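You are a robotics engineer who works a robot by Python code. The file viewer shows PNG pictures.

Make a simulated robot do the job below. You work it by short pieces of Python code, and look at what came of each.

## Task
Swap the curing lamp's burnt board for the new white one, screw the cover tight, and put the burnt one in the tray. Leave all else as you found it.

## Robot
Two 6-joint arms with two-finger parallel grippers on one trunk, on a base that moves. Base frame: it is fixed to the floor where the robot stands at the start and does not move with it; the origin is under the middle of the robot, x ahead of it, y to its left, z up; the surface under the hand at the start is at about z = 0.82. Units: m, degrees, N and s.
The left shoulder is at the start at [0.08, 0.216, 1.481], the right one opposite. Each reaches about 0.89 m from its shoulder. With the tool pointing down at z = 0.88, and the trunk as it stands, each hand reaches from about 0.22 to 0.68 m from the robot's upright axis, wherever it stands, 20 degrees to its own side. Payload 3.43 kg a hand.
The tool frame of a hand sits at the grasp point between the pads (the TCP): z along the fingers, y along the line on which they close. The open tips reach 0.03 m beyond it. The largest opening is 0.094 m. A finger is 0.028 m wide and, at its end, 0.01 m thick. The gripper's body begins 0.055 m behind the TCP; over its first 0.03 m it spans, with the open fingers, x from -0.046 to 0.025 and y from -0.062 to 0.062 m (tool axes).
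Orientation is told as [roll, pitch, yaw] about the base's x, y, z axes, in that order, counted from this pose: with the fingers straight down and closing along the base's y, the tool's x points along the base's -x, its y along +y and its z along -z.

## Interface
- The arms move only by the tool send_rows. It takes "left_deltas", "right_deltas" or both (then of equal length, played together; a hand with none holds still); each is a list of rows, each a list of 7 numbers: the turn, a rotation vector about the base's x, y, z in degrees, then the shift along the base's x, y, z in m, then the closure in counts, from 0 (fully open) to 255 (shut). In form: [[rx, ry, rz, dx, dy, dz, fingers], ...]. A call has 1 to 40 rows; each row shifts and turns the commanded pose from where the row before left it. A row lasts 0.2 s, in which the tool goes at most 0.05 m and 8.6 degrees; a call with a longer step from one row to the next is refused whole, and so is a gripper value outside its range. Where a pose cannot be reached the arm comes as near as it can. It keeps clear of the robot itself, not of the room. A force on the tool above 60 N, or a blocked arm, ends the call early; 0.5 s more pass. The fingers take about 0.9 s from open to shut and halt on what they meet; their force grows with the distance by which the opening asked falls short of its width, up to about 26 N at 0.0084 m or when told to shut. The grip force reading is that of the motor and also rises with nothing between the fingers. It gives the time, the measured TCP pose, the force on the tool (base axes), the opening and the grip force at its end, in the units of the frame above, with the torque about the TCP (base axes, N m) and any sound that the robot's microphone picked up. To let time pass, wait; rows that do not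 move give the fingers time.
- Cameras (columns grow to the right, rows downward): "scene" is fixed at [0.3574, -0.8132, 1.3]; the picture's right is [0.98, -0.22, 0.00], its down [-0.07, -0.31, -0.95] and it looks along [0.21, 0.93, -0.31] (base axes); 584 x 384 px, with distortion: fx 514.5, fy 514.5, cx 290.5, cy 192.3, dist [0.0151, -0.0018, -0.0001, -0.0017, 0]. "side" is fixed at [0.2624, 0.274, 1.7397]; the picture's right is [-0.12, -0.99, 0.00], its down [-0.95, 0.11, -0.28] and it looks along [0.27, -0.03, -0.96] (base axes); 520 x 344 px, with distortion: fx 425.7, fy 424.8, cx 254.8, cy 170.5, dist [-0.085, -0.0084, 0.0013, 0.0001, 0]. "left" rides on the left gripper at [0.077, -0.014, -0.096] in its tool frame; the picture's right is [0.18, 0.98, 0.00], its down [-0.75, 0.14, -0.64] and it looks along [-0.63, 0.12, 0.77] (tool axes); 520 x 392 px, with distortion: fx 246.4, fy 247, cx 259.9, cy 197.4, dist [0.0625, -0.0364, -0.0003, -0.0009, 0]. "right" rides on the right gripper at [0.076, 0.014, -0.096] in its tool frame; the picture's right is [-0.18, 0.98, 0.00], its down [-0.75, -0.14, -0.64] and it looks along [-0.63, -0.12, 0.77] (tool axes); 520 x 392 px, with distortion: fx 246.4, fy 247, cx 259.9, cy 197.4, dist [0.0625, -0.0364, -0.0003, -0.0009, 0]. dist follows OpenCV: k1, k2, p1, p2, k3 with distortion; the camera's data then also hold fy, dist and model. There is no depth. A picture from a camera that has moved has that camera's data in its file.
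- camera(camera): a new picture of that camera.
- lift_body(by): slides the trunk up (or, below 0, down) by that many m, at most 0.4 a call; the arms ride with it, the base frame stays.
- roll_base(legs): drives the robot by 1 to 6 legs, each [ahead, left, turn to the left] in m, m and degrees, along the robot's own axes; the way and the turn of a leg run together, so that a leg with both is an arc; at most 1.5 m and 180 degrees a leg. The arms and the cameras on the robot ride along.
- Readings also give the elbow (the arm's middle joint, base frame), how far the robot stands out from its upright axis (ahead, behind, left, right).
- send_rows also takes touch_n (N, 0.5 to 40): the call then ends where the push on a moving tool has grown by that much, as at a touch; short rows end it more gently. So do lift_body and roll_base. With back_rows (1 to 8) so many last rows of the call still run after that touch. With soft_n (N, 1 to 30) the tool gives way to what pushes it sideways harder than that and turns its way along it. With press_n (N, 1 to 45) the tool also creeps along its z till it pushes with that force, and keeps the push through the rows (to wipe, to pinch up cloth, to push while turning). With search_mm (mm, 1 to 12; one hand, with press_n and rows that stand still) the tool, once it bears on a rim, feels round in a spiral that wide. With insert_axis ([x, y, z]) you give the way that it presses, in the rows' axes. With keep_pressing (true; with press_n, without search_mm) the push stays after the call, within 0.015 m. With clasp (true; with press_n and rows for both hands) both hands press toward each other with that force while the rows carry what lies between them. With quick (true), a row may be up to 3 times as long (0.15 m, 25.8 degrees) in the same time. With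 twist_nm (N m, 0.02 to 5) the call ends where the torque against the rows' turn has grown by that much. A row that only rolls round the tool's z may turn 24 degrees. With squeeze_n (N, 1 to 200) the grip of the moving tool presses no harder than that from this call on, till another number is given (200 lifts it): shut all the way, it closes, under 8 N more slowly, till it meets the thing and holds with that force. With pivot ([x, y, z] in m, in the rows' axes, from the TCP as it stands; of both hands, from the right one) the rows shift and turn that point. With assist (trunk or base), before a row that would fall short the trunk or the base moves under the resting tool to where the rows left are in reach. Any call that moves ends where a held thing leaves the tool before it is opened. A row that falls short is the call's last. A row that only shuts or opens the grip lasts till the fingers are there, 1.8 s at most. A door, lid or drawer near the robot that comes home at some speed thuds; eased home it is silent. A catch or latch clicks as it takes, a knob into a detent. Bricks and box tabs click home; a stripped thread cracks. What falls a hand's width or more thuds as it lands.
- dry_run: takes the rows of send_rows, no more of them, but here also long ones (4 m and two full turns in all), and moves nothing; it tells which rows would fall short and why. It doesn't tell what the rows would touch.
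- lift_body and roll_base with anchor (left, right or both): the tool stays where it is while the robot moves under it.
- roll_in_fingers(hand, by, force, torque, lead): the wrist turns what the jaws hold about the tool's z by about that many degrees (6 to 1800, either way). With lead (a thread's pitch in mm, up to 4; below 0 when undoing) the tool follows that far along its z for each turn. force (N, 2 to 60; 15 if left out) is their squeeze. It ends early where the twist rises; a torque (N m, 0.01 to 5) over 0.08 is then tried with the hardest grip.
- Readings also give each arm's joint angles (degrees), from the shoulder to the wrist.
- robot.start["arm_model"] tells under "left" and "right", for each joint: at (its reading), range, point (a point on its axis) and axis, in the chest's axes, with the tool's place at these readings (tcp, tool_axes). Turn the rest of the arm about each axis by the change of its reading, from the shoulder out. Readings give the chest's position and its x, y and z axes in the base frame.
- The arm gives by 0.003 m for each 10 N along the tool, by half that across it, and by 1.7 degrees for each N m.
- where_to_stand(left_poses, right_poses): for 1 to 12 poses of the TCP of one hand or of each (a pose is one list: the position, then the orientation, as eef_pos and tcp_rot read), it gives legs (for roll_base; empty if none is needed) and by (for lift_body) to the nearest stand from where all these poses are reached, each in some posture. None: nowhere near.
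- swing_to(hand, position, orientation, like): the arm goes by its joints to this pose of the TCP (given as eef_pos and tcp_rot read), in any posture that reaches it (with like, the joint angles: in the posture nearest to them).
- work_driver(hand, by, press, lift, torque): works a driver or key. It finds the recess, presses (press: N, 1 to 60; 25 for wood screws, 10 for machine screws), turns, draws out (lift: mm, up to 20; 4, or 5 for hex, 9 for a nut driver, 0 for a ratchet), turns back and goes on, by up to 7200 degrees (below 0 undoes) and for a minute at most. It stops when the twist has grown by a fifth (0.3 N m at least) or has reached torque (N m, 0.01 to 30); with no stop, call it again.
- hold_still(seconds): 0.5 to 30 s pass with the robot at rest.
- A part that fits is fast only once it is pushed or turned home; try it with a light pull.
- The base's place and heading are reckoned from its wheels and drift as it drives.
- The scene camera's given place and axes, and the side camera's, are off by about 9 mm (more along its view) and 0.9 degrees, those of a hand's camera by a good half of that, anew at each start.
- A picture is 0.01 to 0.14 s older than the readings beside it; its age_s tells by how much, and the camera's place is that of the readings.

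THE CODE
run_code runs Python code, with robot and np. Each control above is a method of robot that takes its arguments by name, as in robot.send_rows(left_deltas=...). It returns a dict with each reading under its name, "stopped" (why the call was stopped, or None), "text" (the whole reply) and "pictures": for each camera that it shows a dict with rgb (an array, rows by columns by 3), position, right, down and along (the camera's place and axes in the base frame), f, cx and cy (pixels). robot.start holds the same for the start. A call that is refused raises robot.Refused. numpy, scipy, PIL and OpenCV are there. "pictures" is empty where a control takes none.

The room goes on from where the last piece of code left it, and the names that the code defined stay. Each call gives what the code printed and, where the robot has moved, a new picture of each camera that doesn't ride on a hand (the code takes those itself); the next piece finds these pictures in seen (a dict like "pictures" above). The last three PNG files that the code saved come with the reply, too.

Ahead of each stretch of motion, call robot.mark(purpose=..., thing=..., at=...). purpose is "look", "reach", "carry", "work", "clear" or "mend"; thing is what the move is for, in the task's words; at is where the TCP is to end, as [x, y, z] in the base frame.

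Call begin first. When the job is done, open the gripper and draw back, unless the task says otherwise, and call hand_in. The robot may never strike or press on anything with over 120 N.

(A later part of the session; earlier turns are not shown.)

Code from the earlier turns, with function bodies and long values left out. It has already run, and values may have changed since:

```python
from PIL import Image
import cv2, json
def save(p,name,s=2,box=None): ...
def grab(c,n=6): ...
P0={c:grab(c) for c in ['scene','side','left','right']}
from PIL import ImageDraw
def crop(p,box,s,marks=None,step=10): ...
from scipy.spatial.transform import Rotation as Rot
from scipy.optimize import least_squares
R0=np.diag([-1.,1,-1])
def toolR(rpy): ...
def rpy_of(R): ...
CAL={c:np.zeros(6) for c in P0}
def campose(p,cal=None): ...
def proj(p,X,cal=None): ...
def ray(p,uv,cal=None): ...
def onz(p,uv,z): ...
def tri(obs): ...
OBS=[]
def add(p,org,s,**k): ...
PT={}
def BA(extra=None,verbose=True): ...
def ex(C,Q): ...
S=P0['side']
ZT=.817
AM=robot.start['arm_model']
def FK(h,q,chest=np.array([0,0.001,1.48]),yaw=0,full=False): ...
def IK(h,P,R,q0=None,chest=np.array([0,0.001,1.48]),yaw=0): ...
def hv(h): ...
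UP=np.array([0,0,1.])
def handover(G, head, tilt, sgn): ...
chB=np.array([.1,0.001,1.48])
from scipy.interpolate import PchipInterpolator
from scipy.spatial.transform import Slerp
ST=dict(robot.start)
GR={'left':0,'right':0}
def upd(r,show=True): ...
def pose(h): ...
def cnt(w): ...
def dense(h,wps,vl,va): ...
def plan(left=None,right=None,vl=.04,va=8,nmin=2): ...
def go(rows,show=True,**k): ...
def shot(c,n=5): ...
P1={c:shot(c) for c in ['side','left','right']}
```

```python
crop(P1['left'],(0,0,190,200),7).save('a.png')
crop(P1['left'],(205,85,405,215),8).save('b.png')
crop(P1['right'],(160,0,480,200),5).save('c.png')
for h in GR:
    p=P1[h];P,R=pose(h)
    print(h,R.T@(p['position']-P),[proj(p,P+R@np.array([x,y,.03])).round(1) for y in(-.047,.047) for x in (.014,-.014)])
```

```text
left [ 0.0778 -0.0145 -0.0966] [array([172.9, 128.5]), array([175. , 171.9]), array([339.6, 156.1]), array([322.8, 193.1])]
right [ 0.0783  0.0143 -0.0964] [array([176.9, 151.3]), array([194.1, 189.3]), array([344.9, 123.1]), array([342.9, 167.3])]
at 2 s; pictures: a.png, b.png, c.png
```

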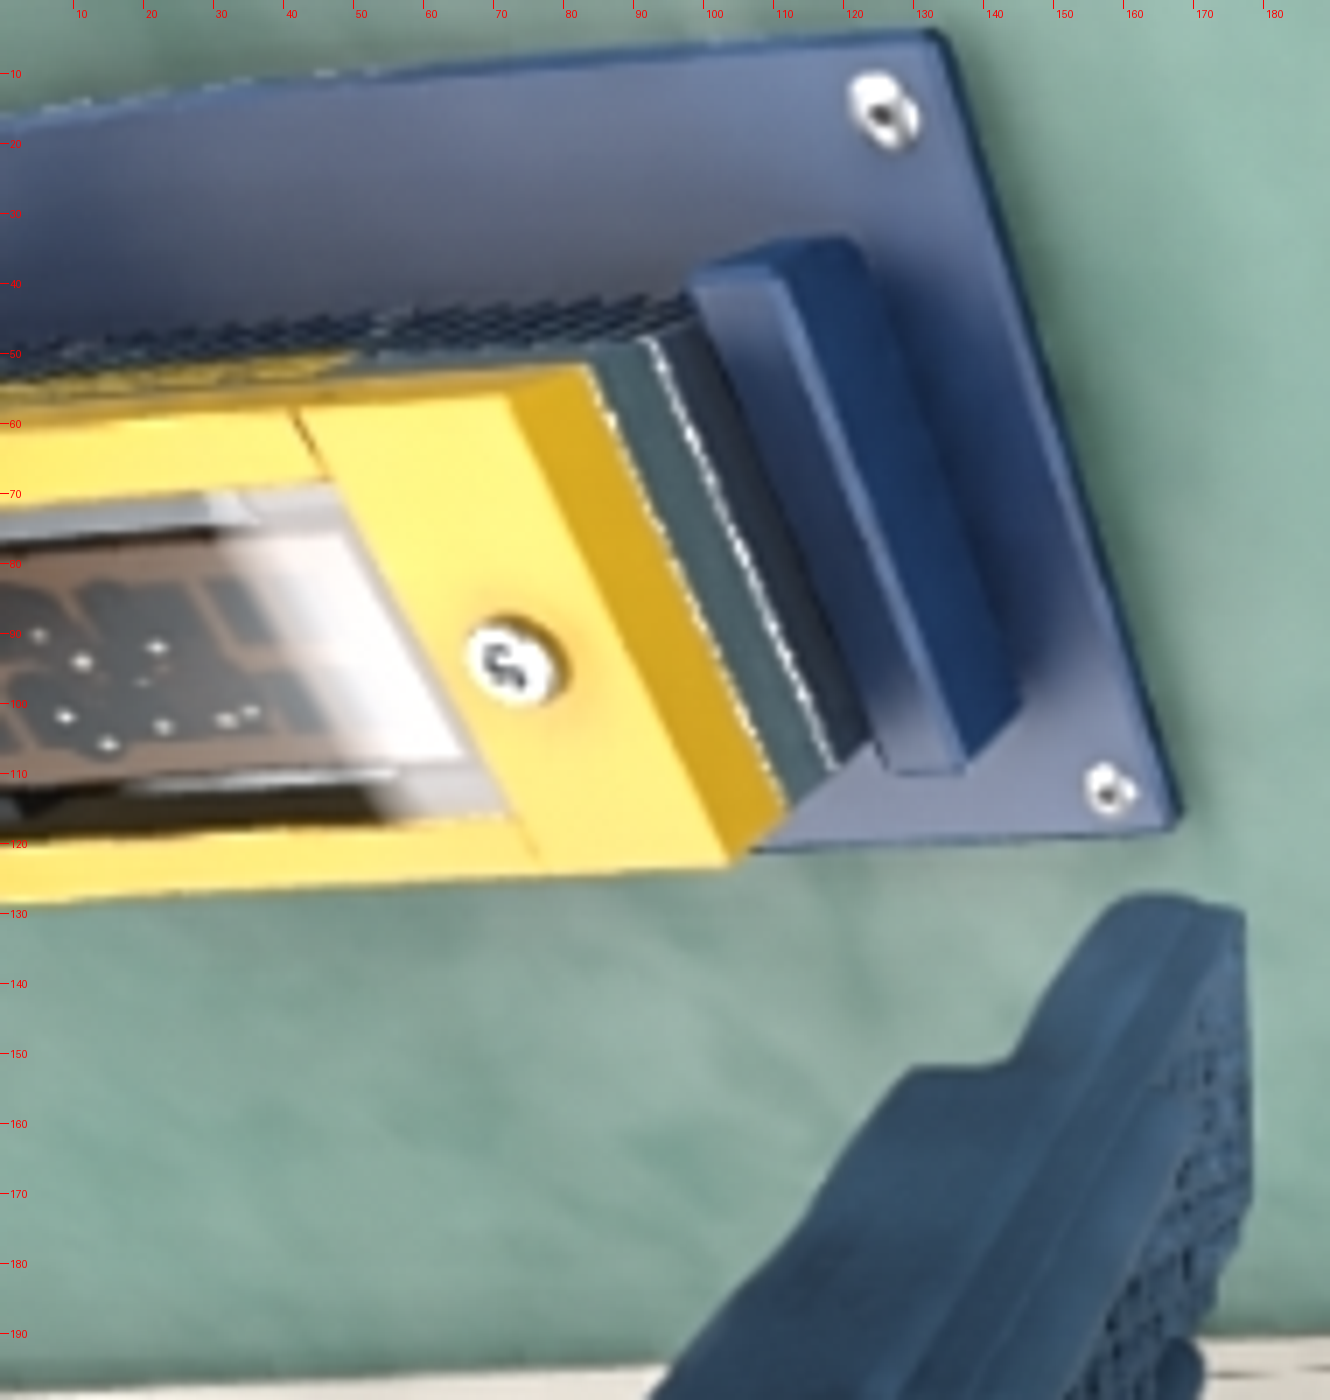

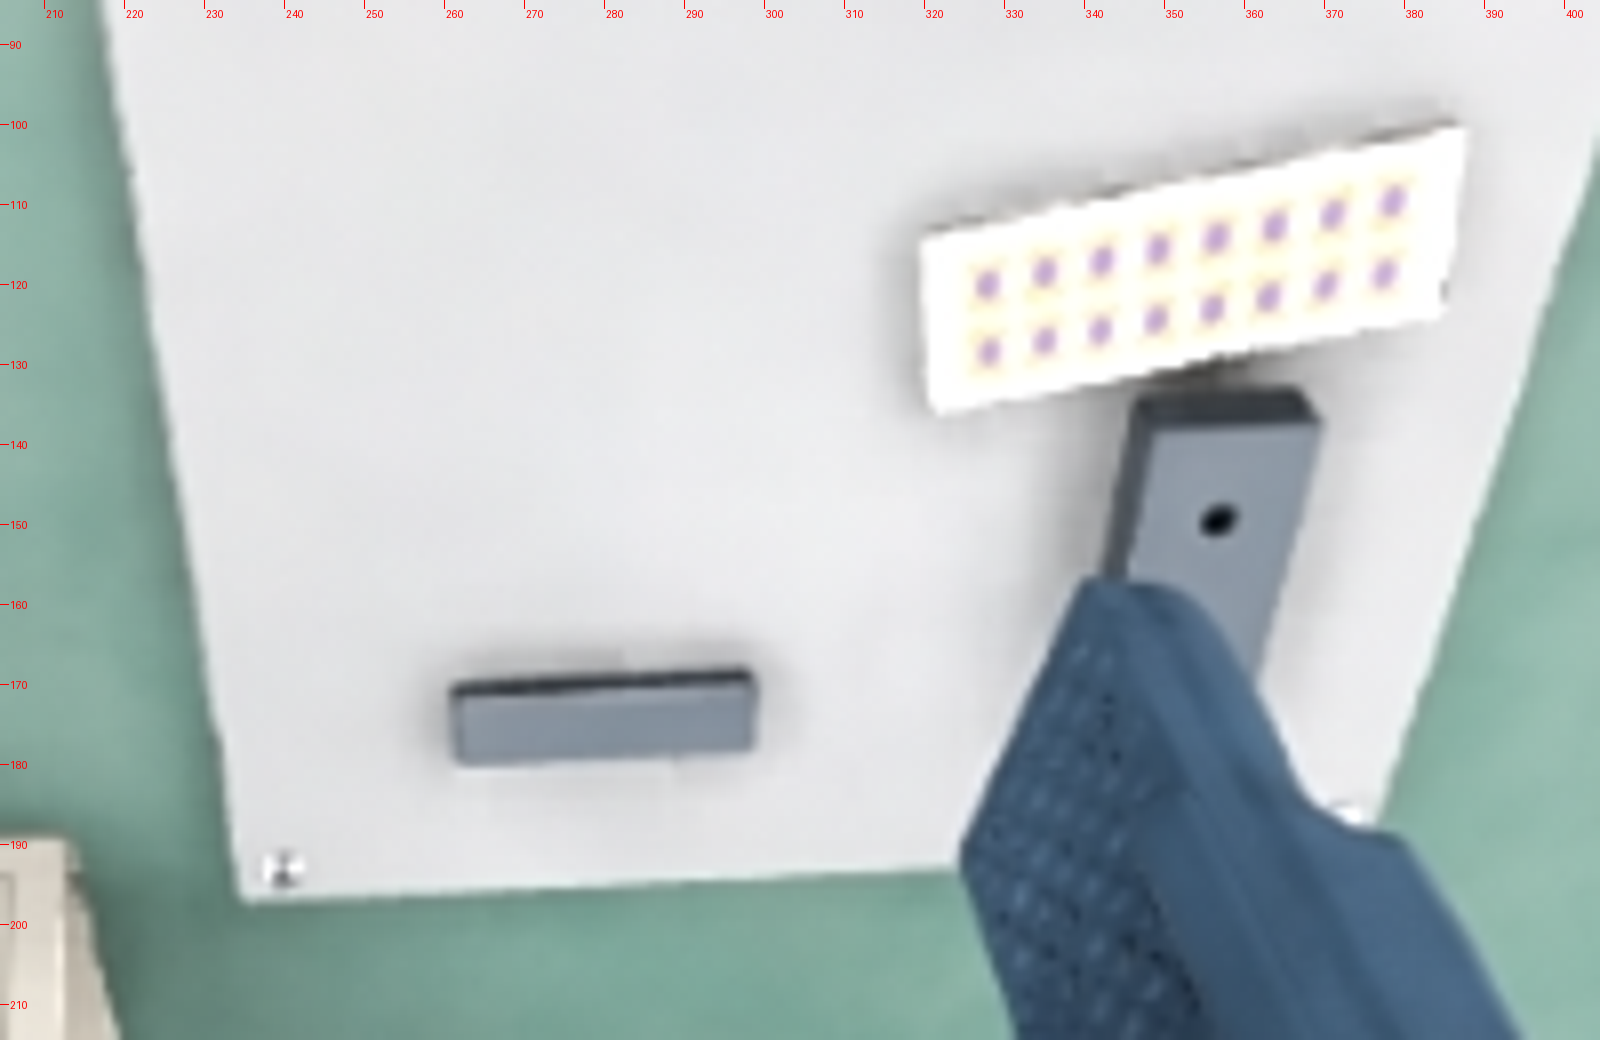

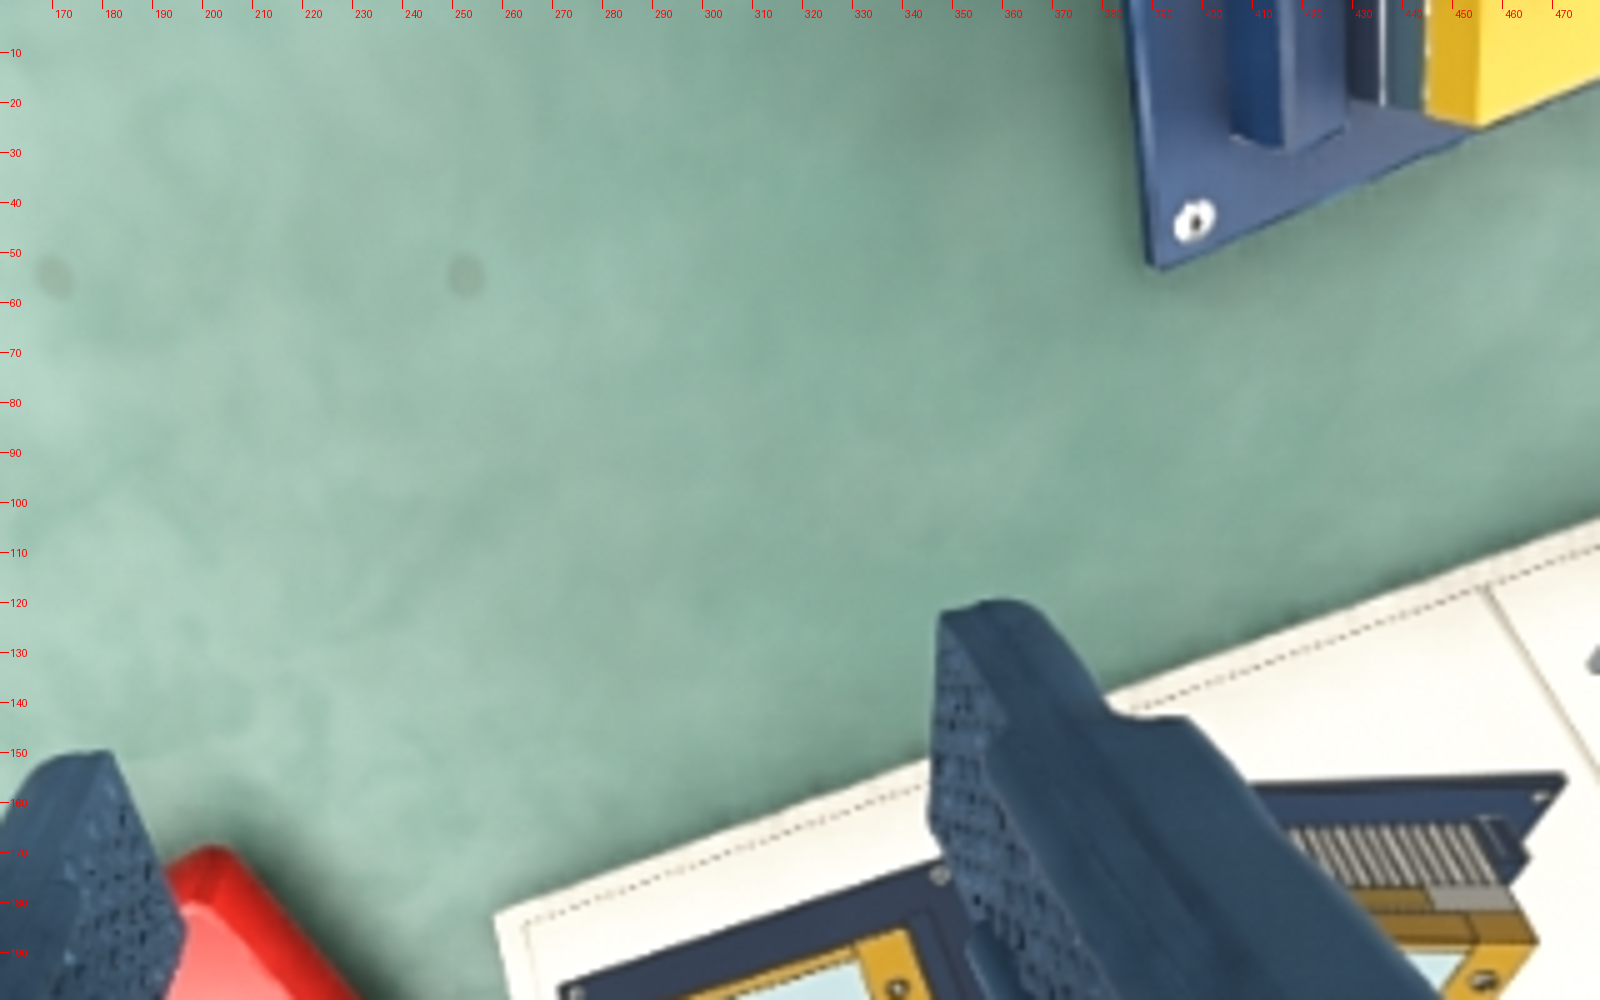

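```python
r=robot.camera(camera='left');print(r['text']);print(r.keys())
add(P1['left'],(0,0),7,bNL=(883,111),bFL=(1109,790),sL=(508,664),cNL=(506,394),cFL=(732,868),wNL=(330,480),wFL=(511,815),cbNL=(586,364),cbFL=(788,812))
add(P1['left'],(205,85),8,pFR=(284,870),barF=(604,727),hN=(1218,520),nNR=(920,238),nFR=(932,416),lN1=(988,285),lF1=(989,352),lN4=(1159,249),lF4=(1156,319))
add(P0['left'],(180,25),6,hN=(887,1111),lN1=(737,985),lF1=(741,1019),lN4=(839,968),lF4=(841,1003))
add(P0['left'],(0,100),8,wNL=(667,621),cbNL=(876,495))
add(P1['right'],(160,0),5,bFR=(1195,221),cFR=(1480,126),sp2=(465,276),sp3=(54,278))
add(P0['right'],(0,0),2,sp2=(533,269),sp3=(400,269))
for c in ('left','right'): P0[c]['st0']=True
FING={'left':[(1,-1,177.1,129.5),(-1,-1,178.4,170.9),(1,1,339.9,156.8),(-1,1,324.5,190.8)],'right':[(1,-1,181.7,149.7),(-1,-1,196.7,185.9),(1,1,347.5,121.7),(-1,1,345.1,164.5)]}
TC={}
for h in GR:
    p=robot.start;P=np.array(p[h+'_eef_pos']);R=toolR(p[h+'_tcp_rot']);q=dict(P0[h])
    for k in('right','down','along'): q[k]=R.T@q[k]
    q['position']=R.T@(q['position']-P);TC[h]=q;print(h,q['position'],q['right'],q['down'],q['along'])
```

```text
taken
dict_keys(['stopped', 'text', 'taken', 'pictures'])
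left [ 0.0762 -0.0152 -0.0975] [0.1809 0.9835 0.003 ] [-0.7541  0.1407 -0.6416] [-0.6313  0.1138  0.7671]
right [ 0.0762  0.0132 -0.0963] [-0.1837  0.983   0.0012] [-0.7532 -0.1399 -0.6427] [-0.6316 -0.119   0.7661]
at 2 s; pictures: none, as the robot has not moved
```

```python
for h in GR:
    P=np.array(AM[h]['tcp'])+[0,0,1.4809];R=np.array(AM[h]['tool_axes']).T;q=dict(P0[h])
    for k in('right','down','along'): q[k]=R.T@q[k]
    q['position']=R.T@(q['position']-P);TC[h]=q;print(h,q['position'],q['right'],q['down'],q['along'])
def tcp_from(p):
    h=p['cam'];o,Rc=campose(p,np.zeros(6));ot,Rt=campose(TC[h],np.zeros(6))
    R=Rc@Rt.T;return o-R@ot,R
def pose(h):
    p=robot.camera(camera=h)['pictures'][h];p['cam']=h;return tcp_from(p)
for h in GR:
    for i in range(2): P,R=pose(h);print(h,P,rpy_of(R))
EXTRA=np.array([0,0,0,.013,.03])
def st0(X,e):
    c,s=np.cos(e[2]),np.sin(e[2]);return X@np.array([[c,s,0],[-s,c,0],[0,0,1]])+[e[0],e[1],0]
def BA(extra=None,verbose=True):
    from collections import Counter
    cn=Counter(n for n,_,_ in OBS);names=sorted(n for n in cn if cn[n]>1);cams=list(CAL)
    x0=np.concatenate([CAL[c] for c in cams]+[PT[n] if n in PT else tri([(p,uv) for m,p,uv in OBS if m==n]) for n in names]+[EXTRA])
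    def un(x): return {c:x[6*i:6*i+6] for i,c in enumerate(cams)},{n:x[24+3*i:27+3*i] for i,n in enumerate(names)},x[-5:]
    groups={}
    for n,p,uv in OBS:
        if n in names: g=groups.setdefault(id(p),[p,[],[]]); g[1].append(n); g[2].append(uv)
    def f(x):
        C,Q,e=un(x);r=[]
        for p,ns,uvs in groups.values():
            X=np.array([Q[n] for n in ns])
            if p.get('st0'): X=st0(X,e)
            r.append(((proj(p,X,C[p['cam']])-np.array(uvs))/0.4).ravel())
        for c in cams:
            k=1 if c in('scene','side') else .55
            r.append(C[c][:3]/(np.array([.005,.005,.008])*k)); r.append(C[c][3:]/(np.radians(.55)*k))
        for h in GR:
            F=np.array(FING[h]);r.append(((proj(TC[h],np.c_[F[:,0]*e[3],F[:,1]*.047,[e[4]]*4],C[h])-F[:,2:])/1.0).ravel())
        r.append((e-[0,0,0,.013,.03])/[.002,.002,.003,.001,.0008])
        if extra: r.append(np.array(extra(C,Q)))
        return np.concatenate(r)
    s=least_squares(f,x0,x_scale=.001,loss='soft_l1',f_scale=2,max_nfev=30)
    C,Q,e=un(s.x);CAL.update(C);PT.update(Q);EXTRA[:]=e
    sd=np.sqrt(np.diag(np.linalg.inv(s.jac.T@s.jac)));Cs,Qs,_=un(sd)
    print('extra',e)
    for c in cams: print(c,(C[c][:3]*1000).round(1),np.degrees(C[c][3:]).round(2),'sd',(Cs[c][:3]*1000).round(1),np.degrees(Cs[c][3:]).round(2))
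    for n in (names if verbose is True else verbose): print(n,Q[n],(Qs[n]*1000).round(1),[(p['cam'][:2],round(float(np.linalg.norm(proj(p,st0(Q[n],e) if p.get('st0') else Q[n])-uv)),1)) for m,p,uv in OBS if m==n])
def ex(C,Q):
    r=[]
    for g in (['bNL','bNR','bFR','bFL'],['cNL','cNR','cFR','cFL','wNR','wFR','wNL'],['pNL','pNR','pFR'],['sL','sR'],['spot','sp2','sp3']):
        z=np.array([Q[n][2] for n in g]); r+=list((z-z.mean())/.0002)
    return r
BA(ex)
```

```text
left [ 0.0764 -0.0146 -0.0965] [0.1831 0.9831 0.0014] [-0.7543  0.1415 -0.6411] [-0.6304  0.1163  0.7675]
right [ 0.0763  0.0144 -0.0959] [-0.1836  0.983   0.0013] [-0.7533 -0.1398 -0.6426] [-0.6315 -0.119   0.7662]
left [0.4691 0.4723 0.9967] [ 0.1517 -0.124   0.2074]
left [0.4691 0.4723 0.9967] [ 0.1517 -0.124   0.2074]
right [0.5523 0.0608 1.0462] [ 0.1679 -0.0599  0.0654]
right [0.5523 0.0608 1.0462] [ 0.1679 -0.0599  0.0654]
extra [ 0.0017 -0.001  -0.0007  0.0133  0.0302]
scene [-10.1  -3.3  -2.2] [ 0.72 -0.8   0.36] sd [3.1 3.6 4.3] [0.17 0.14 0.19]
side [ 0.1 -1.8  1.4] [0.18 0.07 0.17] sd [3.  3.5 2.1] [0.22 0.18 0.12]
left [ 0.4 -0.8 -2.4] [0.11 0.44 0.48] sd [0.6 0.7 1. ] [0.15 0.17 0.12]
right [-3.   2.3 -0.2] [ 0.05  0.1  -0.48] sd [0.7 0.8 1. ] [0.21 0.21 0.13]
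bFL [0.5121 0.3708 0.8255] [0.8 0.6 1.4] [('si', 0.1), ('le', 0.1)]
bFR [0.5512 0.211  0.8255] [0.9 0.8 1.4] [('si', 0.2), ('ri', 0.2), ('sc', 0.4), ('ri', 0.1)]
bNL [0.4307 0.3507 0.8255] [0.6 0.6 1.4] [('si', 0.1), ('le', 0.1), ('sc', 0.1), ('le', 0.0)]
bNR [0.4699 0.1908 0.8255] [0.8 0.8 1.4] [('si', 0.4), ('ri', 0.2), ('sc', 0.2)]
barF [0.5671 0.5207 0.828 ] [1.1 0.8 1.8] [('le', 0.1), ('si', 0.1), ('sc', 0.1), ('le', 0.1)]
barN [0.3771 0.4749 0.8285] [0.8 0.7 1.9] [('le', 0.1), ('sc', 0.2)]
blk [ 0.4419 -0.0729  0.8264] [1.  1.2 1.6] [('si', 0.3), ('ri', 0.2), ('sc', 0.1)]
cFL [0.501  0.3472 0.8903] [0.7 0.5 1.3] [('si', 0.3), ('sc', 0.5), ('le', 0.0)]
cFR [0.5301 0.2266 0.8905] [0.7 0.6 1.3] [('si', 0.4), ('ri', 0.3), ('le', 0.4), ('sc', 0.3), ('ri', 0.4)]
cNL [0.4525 0.3354 0.8903] [0.6 0.5 1.3] [('si', 0.3), ('le', 0.2), ('sc', 0.4), ('le', 0.2)]
cNR [0.4817 0.2144 0.8904] [0.7 0.6 1.3] [('si', 0.3), ('ri', 0.3), ('sc', 0.3)]
card [0.6123 0.4356 0.8199] [1.3 0.9 1.8] [('le', 0.3), ('si', 0.4), ('sc', 0.6)]
cbNL [0.4526 0.3352 0.8745] [0.8 0.9 1.8] [('le', 0.3), ('le', 0.4)]
cbNR [0.4821 0.2152 0.8744] [0.8 1.  1.7] [('ri', 0.0), ('sc', 0.1)]
hF [0.5508 0.6099 0.8334] [1.8 1.4 2.5] [('le', 0.0), ('si', 0.0)]
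hN [0.5116 0.6001 0.8335] [1.6 1.6 2.9] [('le', 0.1), ('le', 0.2)]
hole [0.4081 0.0985 0.8494] [0.8 0.7 1.6] [('si', 0.1), ('ri', 0.1), ('sc', 0.5)]
lF1 [0.4949 0.5596 0.8276] [1.4 1.2 2.8] [('le', 0.2), ('le', 0.2)]
lF4 [0.4862 0.5809 0.8276] [1.3 1.4 2.7] [('le', 0.2), ('le', 0.2)]
lN1 [0.4858 0.556  0.8271] [1.3 1.1 2.7] [('le', 0.1), ('le', 0.2)]
lN4 [0.4769 0.5772 0.8273] [1.2 1.3 2.7] [('le', 0.1), ('le', 0.2)]
nFR [0.5052 0.5553 0.8275] [1.4 1.1 2.7] [('le', 0.2), ('si', 0.8), ('le', 0.6)]
nNR [0.4812 0.5447 0.8265] [0.9 0.9 1.9] [('le', 0.4), ('sc', 0.1), ('le', 0.3)]
pFR [0.6105 0.473  0.8225] [1.2 0.8 1.6] [('le', 0.5), ('si', 0.6), ('sc', 0.3), ('le', 0.2)]
pNL [0.3108 0.5903 0.8225] [0.8 1.1 1.6] [('le', 0.1), ('si', 0.3), ('sc', 0.3)]
pNR [0.3544 0.4106 0.8225] [0.7 0.7 1.6] [('le', 0.1), ('si', 0.2), ('sc', 0.3)]
sL [0.4791 0.3306 0.8941] [0.6 0.5 1.3] [('si', 0.2), ('sc', 0.3), ('le', 0.0)]
sR [0.5033 0.2308 0.8941] [0.7 0.6 1.3] [('si', 0.5), ('ri', 0.1), ('le', 0.1), ('sc', 0.2)]
sp2 [0.5341 0.0518 0.8174] [1.  0.9 1.6] [('ri', 0.2), ('ri', 0.3)]
sp3 [ 0.5186 -0.0411  0.8174] [1.  1.2 1.6] [('ri', 0.1), ('ri', 0.2)]
spot [0.4573 0.0734 0.8174] [0.9 0.9 1.6] [('si', 0.0), ('ri', 0.1), ('sc', 0.2)]
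tip [ 0.4447 -0.0881  0.8229] [1.  1.3 1.6] [('si', 0.2), ('ri', 0.2), ('sc', 0.4)]
wFR [0.5179 0.2467 0.8902] [0.7 0.7 1.3] [('ri', 0.2), ('le', 0.5)]
wNL [0.4643 0.3156 0.8904] [0.6 0.5 1.3] [('le', 0.2), ('le', 0.4)]
wNR [0.4834 0.238  0.8904] [0.7 0.6 1.3] [('ri', 0.1), ('le', 0.1)]
at 2 s; pictures: none, as the robot has not moved
```

```python
def rect(p,c,ex_,ey_,w,h,res=.0002,grid=.01):
    us=np.arange(-w/2,w/2,res);vs=np.arange(h/2,-h/2,-res);U,V=np.meshgrid(us,vs)
    X=np.array(c)+U.reshape(-1,1)*ex_+V.reshape(-1,1)*ey_
    if p.get('st0'): X=st0(X,EXTRA)
    m=proj(p,X).reshape(U.shape+(2,)).astype(np.float32)
    a=cv2.remap(p['rgb'],m[...,0],m[...,1],cv2.INTER_CUBIC)
    if not grid: return a
    im=Image.fromarray(a);d=ImageDraw.Draw(im)
    for u in np.arange(-round(w/2/grid),round(w/2/grid)+1)*grid:
        d.text(((u+w/2)/res,2),'%d'%round(u*1000),fill=(255,0,0))
        for v in np.arange(-round(h/2/grid),round(h/2/grid)+1)*grid:
            x=(u+w/2)/res;y=(h/2-v)/res;k=8 if abs(u)+abs(v)<1e-9 else 2
            d.line([(x-k,y),(x+k,y)],fill=(255,0,255));d.line([(x,y-k),(x,y+k)],fill=(255,0,255))
    for v in np.arange(-round(h/2/grid),round(h/2/grid)+1)*grid: d.text((2,(h/2-v)/res),'%d'%round(v*1000),fill=(255,0,0))
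    return im
def stack(ims,name,vert=True):
    ims=[Image.fromarray(i) if isinstance(i,np.ndarray) else i for i in ims]
    W=max(i.width for i in ims) if vert else sum(i.width for i in ims);H=sum(i.height for i in ims) if vert else max(i.height for i in ims)
    o=Image.new('RGB',(W,H));k=0
    for i in ims: o.paste(i,(0,k) if vert else (k,0));k+=i.height if vert else i.width
    o.save(name)
tip0=PT['tip'].copy();a0=np.array([.4062,.0982,.8338]);d0=(tip0-a0)/np.linalg.norm(tip0-a0)
print(d0,np.degrees(np.arctan2(d0[1],d0[0])),np.degrees(np.arcsin(d0[2])))
n0=np.cross(UP,d0);n0/=np.linalg.norm(n0)
stack([rect(p,tip0-d0*.1,d0,n0,.24,.06,.00016) for p in (P0['right'],P1['side'])],'a.png')
```

```text
[ 0.2019 -0.9777 -0.0572] -78.33240111089039 -3.276261524862469
at 2 s; pictures: a.png
```

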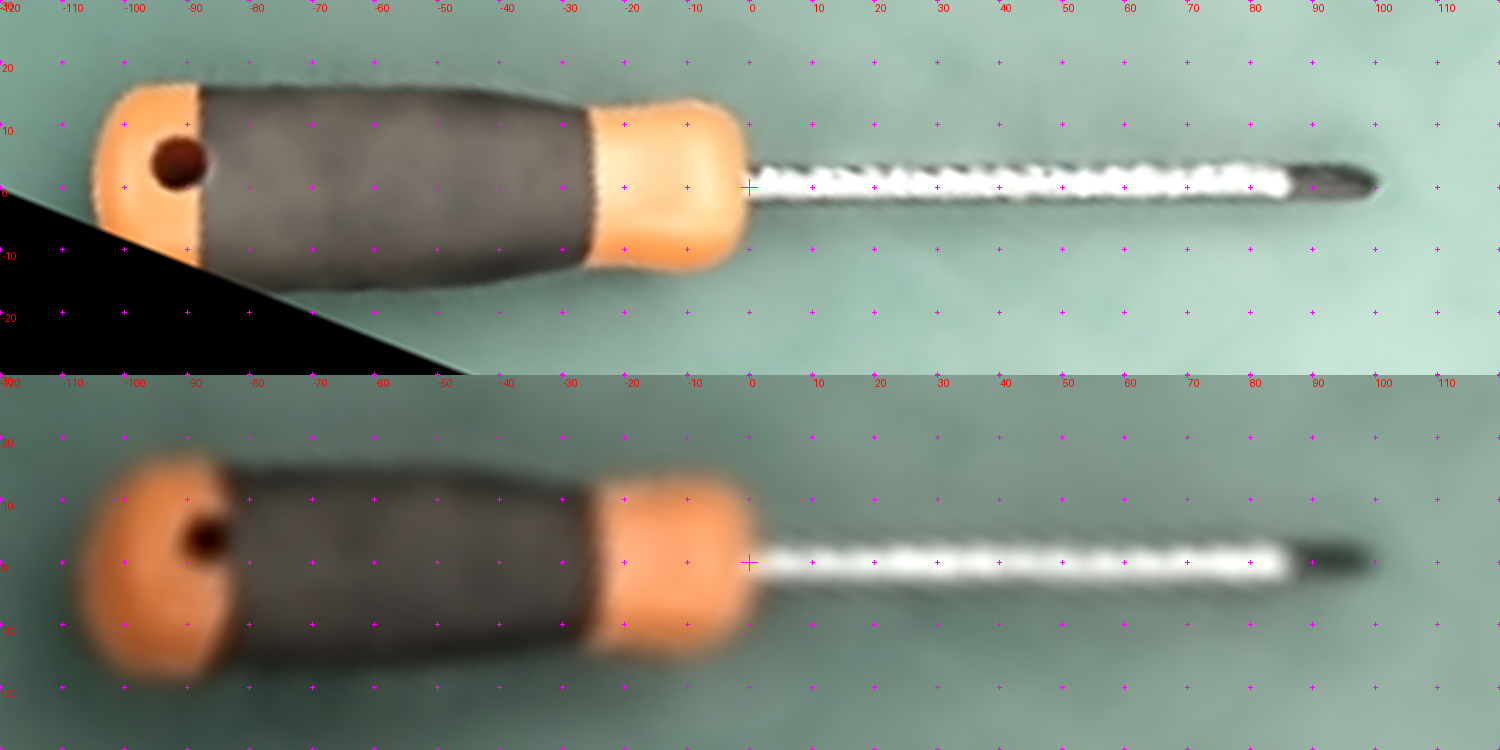

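```python
def handover(G,head,tilt,off=.0215,gap=.054):
    d=hv(head)*np.cos(np.radians(tilt))-UP*np.sin(np.radians(tilt))
    zg=-UP*np.cos(np.radians(tilt))-hv(head)*np.sin(np.radians(tilt))
    xg=-d;yg=np.cross(zg,xg);Rg=np.c_[xg,yg,zg];Pg=G-zg*off
    Rt=np.c_[yg,np.cross(d,yg),d];Pt=G-d*gap
    return Pg,Rg,Pt,Rt,d
G0=tip0-d0*.119
xg=-d0;yg=n0;zg=np.cross(xg,yg);Rpick=np.c_[xg,yg,zg];Ppick=G0-zg*.0215
print(G0,Ppick,rpy_of(Rpick))
GH=np.array([.5,.06,1.0]);Pg,Rg,Pt,Rt,dH=handover(GH,85,40)
Pwait=Pt-dH*.085+[0,-.1,-.02]
rows=plan(left=[([.44,.2,.985],toolR([0,1,-50]),cnt(.07)),(Ppick-zg*.06,Rpick,cnt(.056))],right=[(Pwait,Rt,cnt(.056))])
t=robot.dry_run(**rows)['text'];print(len(rows['left_deltas']),t)
```

```text
[0.4206 0.0283 0.8297] [0.4209 0.0271 0.8512] [  0.       3.2763 -78.3324]
14 every row is in reach
at 2 s; pictures: scene, side
```

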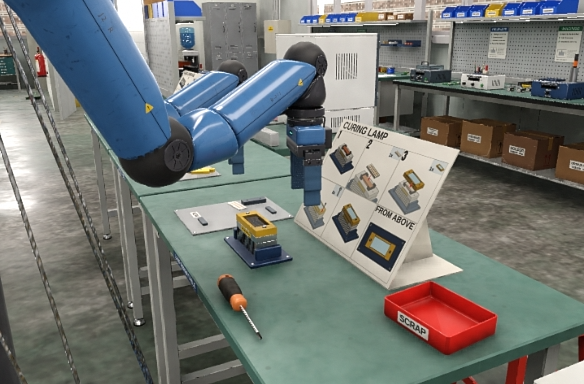

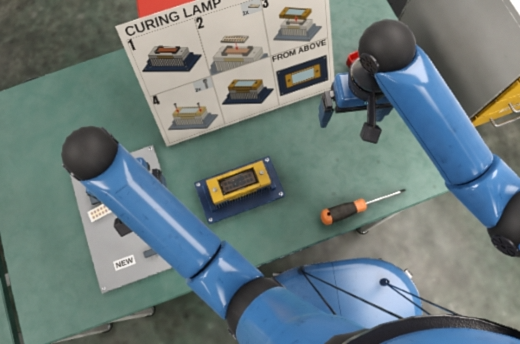

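```python
robot.mark(purpose='reach',thing='screwdriver',at=Ppick.tolist())
go(rows)
def rep():
    for h in GR: P,R=pose(h);print(h,P,rpy_of(R).round(2))
rep();print('aim',Ppick-zg*.06,Pwait,rpy_of(Rt))
P2={c:shot(c) for c in ['left','right']}
crop(P2['left'],(0,0,520,300),3,marks=proj(P2['left'],np.array([tip0,tip0-d0*.1,G0,tip0-d0*.205,PT['spot'],PT['sp2'],PT['sp3'],PT['hole']])),step=20).save('a.png')
crop(P2['right'],(0,0,520,300),3,step=20).save('b.png')
```

```text
t: 5.1
left_eef_pos: [0.4254, 0.0256, 0.9118]
left_tcp_rot: [0.0, 3.5, -78.3]
left_force: [-0.4, 0.9, 0.9]
left_torque: [-0.01, 0.0, -0.02]
left_width: 0.0571
left_gripper_force: 0.0
left_joint angles: [-39.1, -5.6, 0.0, 102.2, -2.3, -99.3, -39.6]
left_elbow: [0.1795, 0.2126, 1.1176]
right_eef_pos: [0.4947, -0.1453, 1.067]
right_tcp_rot: [50.0, 0.1, -4.8]
right_force: [0.5, 0.2, 0.3]
right_torque: [0.0, 0.03, 0.03]
right_width: 0.0557
right_gripper_force: 0.0
right_joint angles: [16.0, -4.8, 0.0, 116.5, 54.1, -112.1, 10.4]
right_elbow: [0.1859, -0.2188, 1.1141]
left joints allow a turn about the tool's z of: [130.0, -210.0]
right joints allow a turn about the tool's z of: [160.0, -180.0]
trunk travel left (down, up): [-0.812, 0.028]
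robot x, y, heading: [0.0977, 0.0004, 0.0]
stands out: [0.439, 0.377, 0.314, 0.36]
chest position: [0.0984, -0.0001, 1.4805]
chest axes: [[1.0, 0.0013, 0.0], [-0.0013, 1.0, 0.0], [0.0, 0.0, 1.0]]
left [0.4255 0.0258 0.9099] [  0.12   3.4  -78.14]
right [ 0.4941 -0.1461  1.0674] [50.01  0.11 -4.68]
aim [0.4216 0.0237 0.9111] [ 0.4907 -0.1461  1.0693] [50. -0. -5.]
at 5 s; pictures: scene, side, a.png, b.png
```

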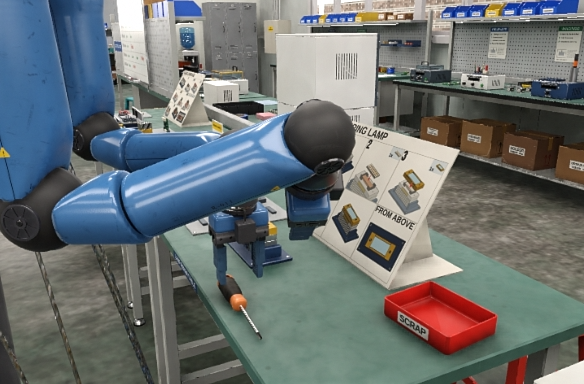

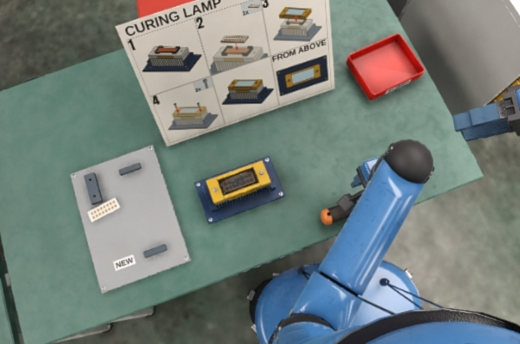

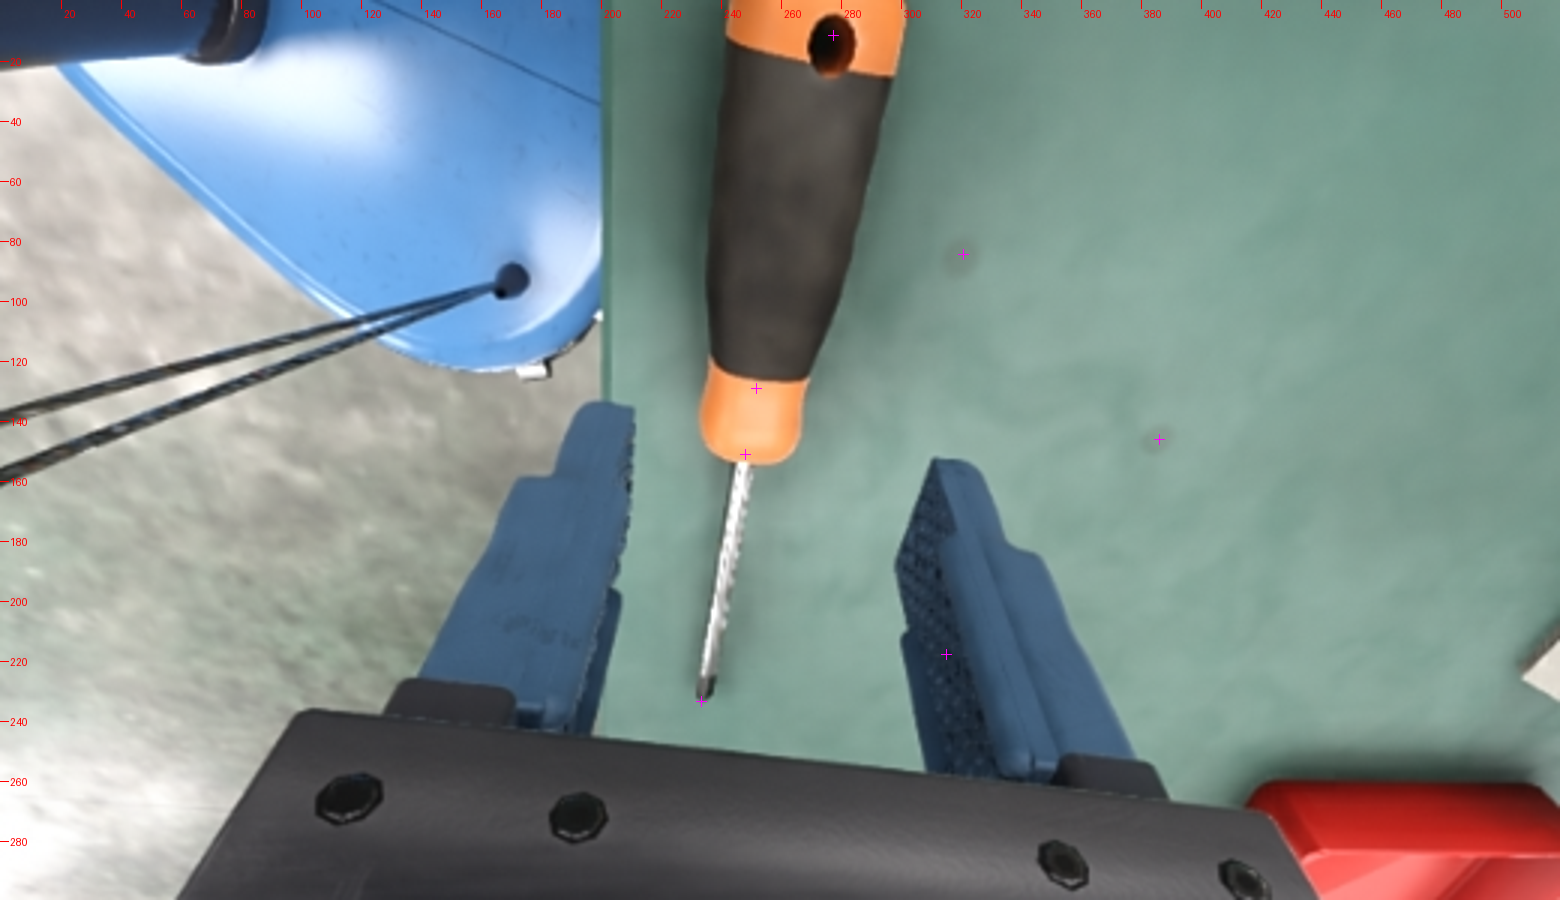

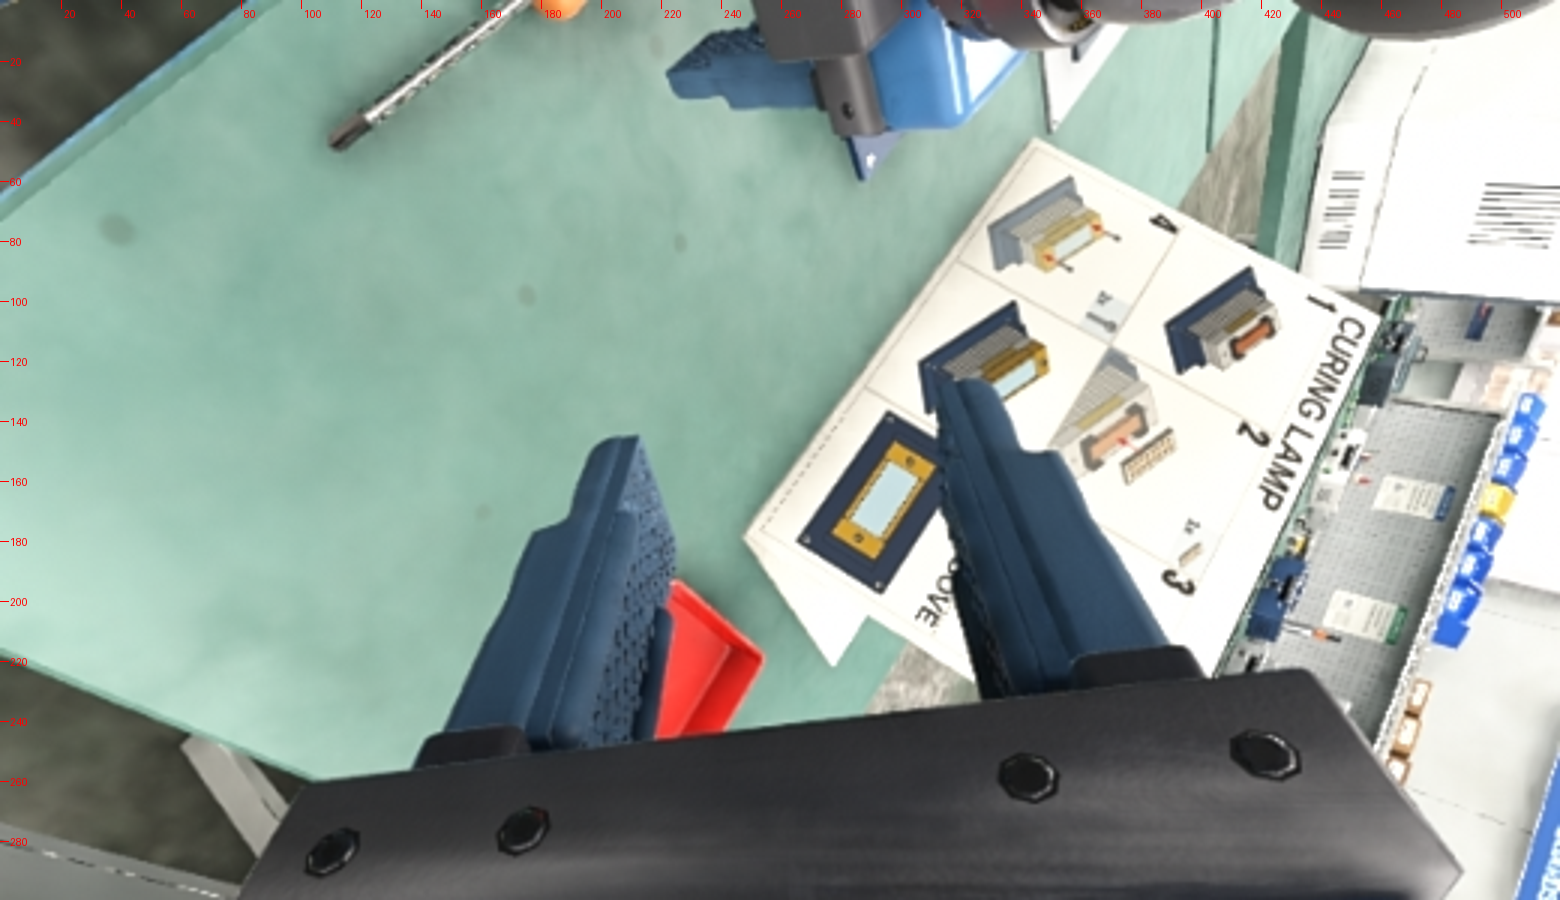

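```python
add(P2['left'],(0,0),3,hole=(832,45),spot=(961,259),sp2=(1155,440),tip=(704,700),cardR=(1521,676))
add(P2['right'],(0,0),3,tip=(331,148),blk=(366,120),sp2=(680,243),sp3=(526,295),spot=(656,46),bFR=(871,159),card=(1035,137),cardR=(742,537))
add(P1['right'],(160,0),5,cardR=(493,913))
BA(ex,['hole','tip','blk','spot','sp2','sp3','card','cardR','bFR','sL','sR'])
tip0=PT['tip'].copy();a0=PT['hole']+[-.0019,-.0003,-.0156];d0=(tip0-a0)/np.linalg.norm(tip0-a0);n0=np.cross(UP,d0);n0/=np.linalg.norm(n0)
G0=tip0-d0*.119;xg=-d0;yg=n0;zg=np.cross(xg,yg);Rpick=np.c_[xg,yg,zg];Ppick=G0-zg*.0215
print(G0,Ppick,rpy_of(Rpick))
assert abs(Ppick[2]-.8512)<.003
rows=plan(left=[(Ppick,Rpick)],vl=.025)
r=go(rows,False);print(r['stopped'],r['left_force']);rep()
P3=shot('left')
r=go({'left_deltas':[[0,0,0,0,0,0,255]]});rep()
P4=shot('left')
stack([crop(p,(130,0,400,280),3,step=20) for p in (P3,P4)],'a.png',False)
```

```text
extra [ 0.0019 -0.0009 -0.0004  0.0134  0.0295]
scene [-8.1 -3.5 -1.7] [ 0.79 -0.93  0.28] sd [2.3 3.  3.6] [0.14 0.11 0.18]
side [ 2.5 -1.9 -0.2] [ 0.18 -0.08  0.06] sd [2.8 3.5 1.4] [0.22 0.17 0.08]
left [ 0.3 -0.2 -4.6] [0.1  0.54 0.44] sd [0.5 0.6 0.6] [0.12 0.11 0.07]
right [-3.5  2.2 -1.5] [-0.19  0.29 -0.56] sd [0.5 0.5 0.6] [0.1  0.11 0.08]
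hole [0.4081 0.098  0.851 ] [0.3 0.3 1. ] [('si', 0.2), ('ri', 0.2), ('sc', 0.5), ('le', 0.1)]
tip [ 0.4456 -0.0874  0.8241] [0.4 0.6 0.6] [('si', 0.4), ('ri', 0.8), ('sc', 0.2), ('le', 0.3), ('ri', 0.5)]
blk [ 0.4423 -0.0727  0.8279] [0.5 0.6 0.7] [('si', 0.3), ('ri', 0.3), ('sc', 0.1), ('ri', 0.2)]
spot [0.4573 0.0732 0.8186] [0.4 0.4 0.6] [('si', 0.2), ('ri', 0.2), ('sc', 0.4), ('le', 0.2), ('ri', 0.4)]
sp2 [0.5343 0.0519 0.8185] [0.5 0.4 0.6] [('ri', 0.4), ('ri', 0.3), ('le', 0.5), ('ri', 0.2)]
sp3 [ 0.5192 -0.0409  0.8185] [0.5 0.6 0.6] [('ri', 0.4), ('ri', 0.1), ('ri', 0.4)]
card [0.6114 0.436  0.8222] [1.  0.7 1.2] [('le', 0.3), ('si', 0.4), ('sc', 0.5), ('ri', 0.3)]
cardR [0.7131 0.0267 0.8213] [1.3 0.6 1.1] [('le', 0.2), ('ri', 0.3), ('ri', 0.3)]
bFR [0.5509 0.2111 0.8271] [0.6 0.5 0.8] [('si', 0.2), ('ri', 0.3), ('sc', 0.4), ('ri', 0.3), ('ri', 0.6)]
sL [0.4785 0.3306 0.8958] [0.5 0.4 0.8] [('si', 0.1), ('sc', 0.3), ('le', 0.0)]
sR [0.5028 0.2308 0.8958] [0.5 0.5 0.8] [('si', 0.6), ('ri', 0.2), ('le', 0.1), ('sc', 0.1)]
[0.4209 0.0288 0.8312] [0.4212 0.0275 0.8527] [ -0.       3.4013 -77.9849]
None [0.2, 0.6, 0.3]
left [0.4191 0.0262 0.8538] [  0.1    3.42 -78.18]
right [ 0.4942 -0.1461  1.0674] [49.98  0.11 -4.69]
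t: 7.7
left_eef_pos: [0.4192, 0.0248, 0.8542]
left_tcp_rot: [0.0, 3.5, -78.3]
left_force: [0.7, -0.5, -0.2]
left_mean force: [-0.08, -0.25, 0.18]
left_torque: [0.0, 0.05, 0.01]
left_width: 0.027
left_gripper_force: 25.8
left_joint angles: [-39.7, -5.6, 0.0, 91.8, -2.2, -88.9, -38.5]
left_elbow: [0.1773, 0.2148, 1.1164]
right_eef_pos: [0.495, -0.1453, 1.067]
right_tcp_rot: [49.9, 0.1, -4.7]
right_force: [0.0, 0.2, -0.2]
right_mean force: [-0.32, -0.31, 0.08]
right_torque: [-0.01, 0.04, -0.02]
right_width: 0.0557
right_gripper_force: 0.0
right_joint angles: [15.9, -4.7, 0.0, 116.5, 54.1, -112.1, 10.4]
right_elbow: [0.1854, -0.2157, 1.114]
left joints allow a turn about the tool's z of: [130.0, -210.0]
trunk travel left (down, up): [-0.812, 0.028]
robot x, y, heading: [0.0977, 0.0004, 0.0]
stands out: [0.44, 0.377, 0.314, 0.36]
chest position: [0.0986, -0.0002, 1.4805]
chest axes: [[1.0, 0.0013, -0.0002], [-0.0013, 1.0, 0.0001], [0.0002, -0.0001, 1.0]]
left [0.4205 0.0258 0.8541] [  0.15   3.38 -78.18]
right [ 0.4943 -0.1462  1.0673] [49.98  0.12 -4.69]
at 8 s; pictures: scene, side, a.png
```

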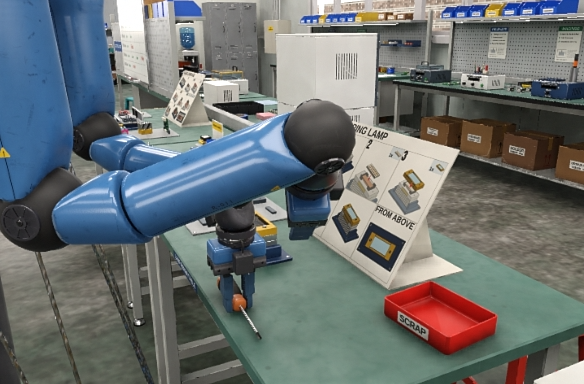

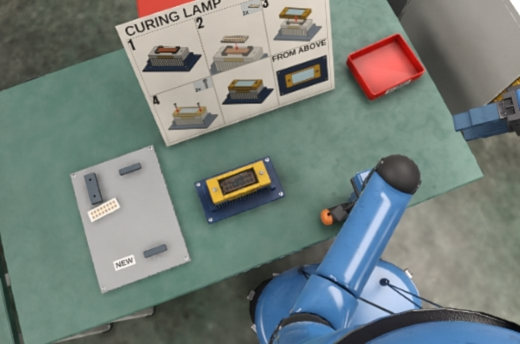

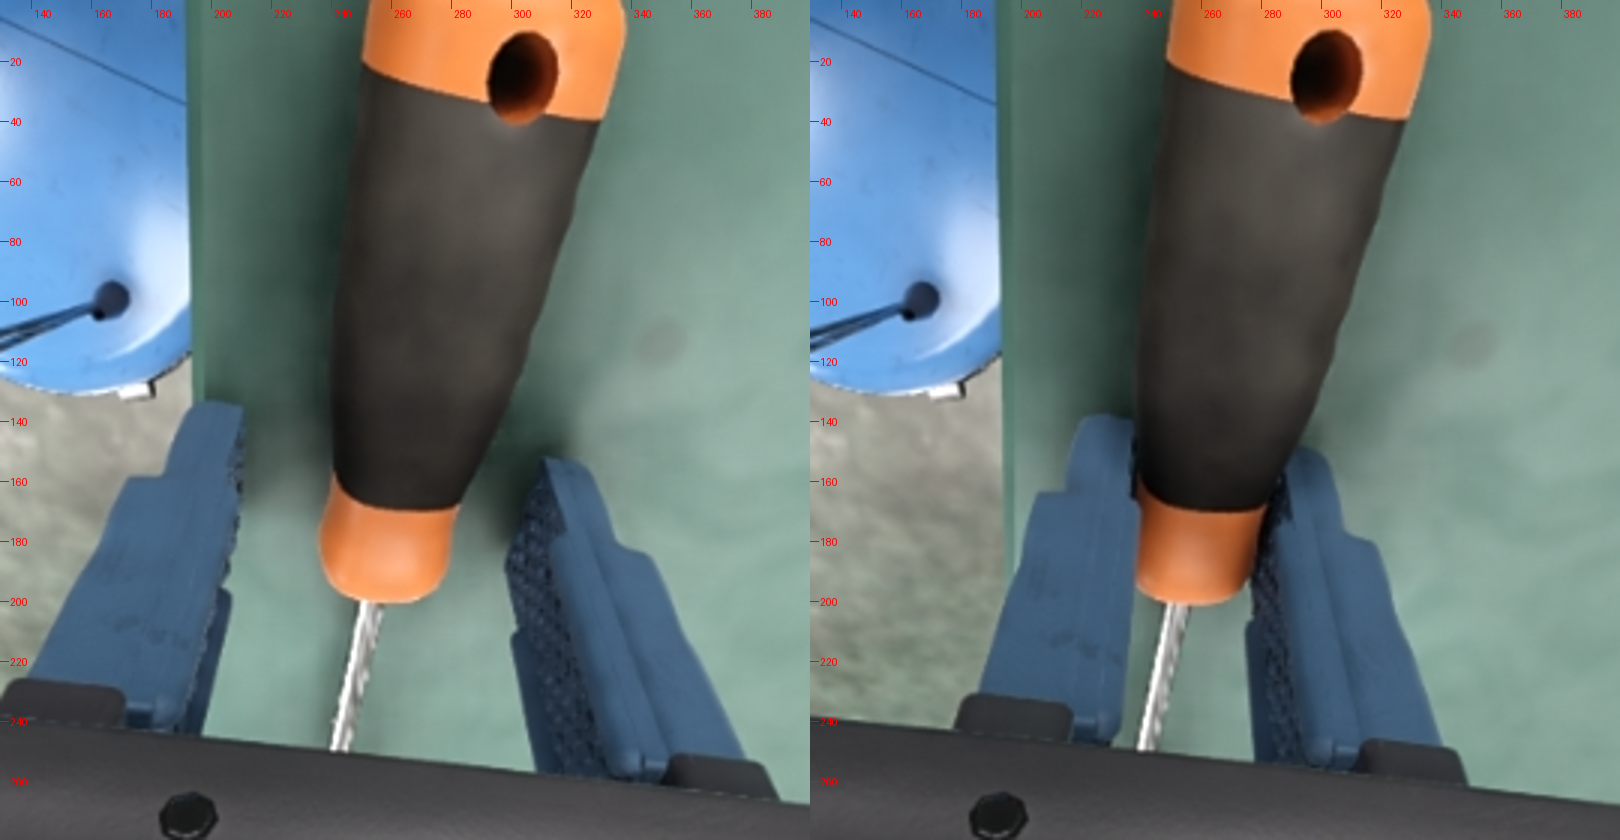

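```python
Ppick_act,Rpick_act=pose('left')
Gl=Rpick_act.T@(G0-Ppick_act);print(Gl)
Pg,Rg,Pt,Rt,dH=handover(GH,85,40,off=Gl[2])
rows=plan(left=[([.423,.03,.905],toolR([0,3.4,-74])),([.46,.07,.975],toolR([0,8,0])),([.49,.078,1.005],toolR([0,26,55])),(Pg,Rg)],right=[(Pt-dH*.1,Rt)])
t=robot.dry_run(**rows)['text'];print(len(rows['left_deltas']),t)
if 'every row' in t:
    robot.mark(purpose='carry',thing='screwdriver',at=Pg.tolist())
    go(rows);rep();print(Pg,rpy_of(Rg),Pt-dH*.1)
    P5={c:shot(c) for c in ['left','right']}
    P,R=pose('left');G=P+R@Gl;d=-R[:,0]
    ax=np.array([G+d*s for s in(-.086,0,.019,.119)])
    for c,n in(('left','a.png'),('right','b.png')): crop(P5[c],(60,0,460,280),4,marks=proj(P5[c],ax),step=20).save(n)
```

```text
[0.0015 0.001  0.0231]
24 left hand would fall short: row 13, 14, 15, 16, 18 (row 13: joint 5 at its end (1 is at the shoulder); short by 0.007 m and 6.0 degrees; another posture of the arm reaches the last pose; with assist the robot looks for a place from which the rows are in reach)
at 8 s; pictures: scene, side
```

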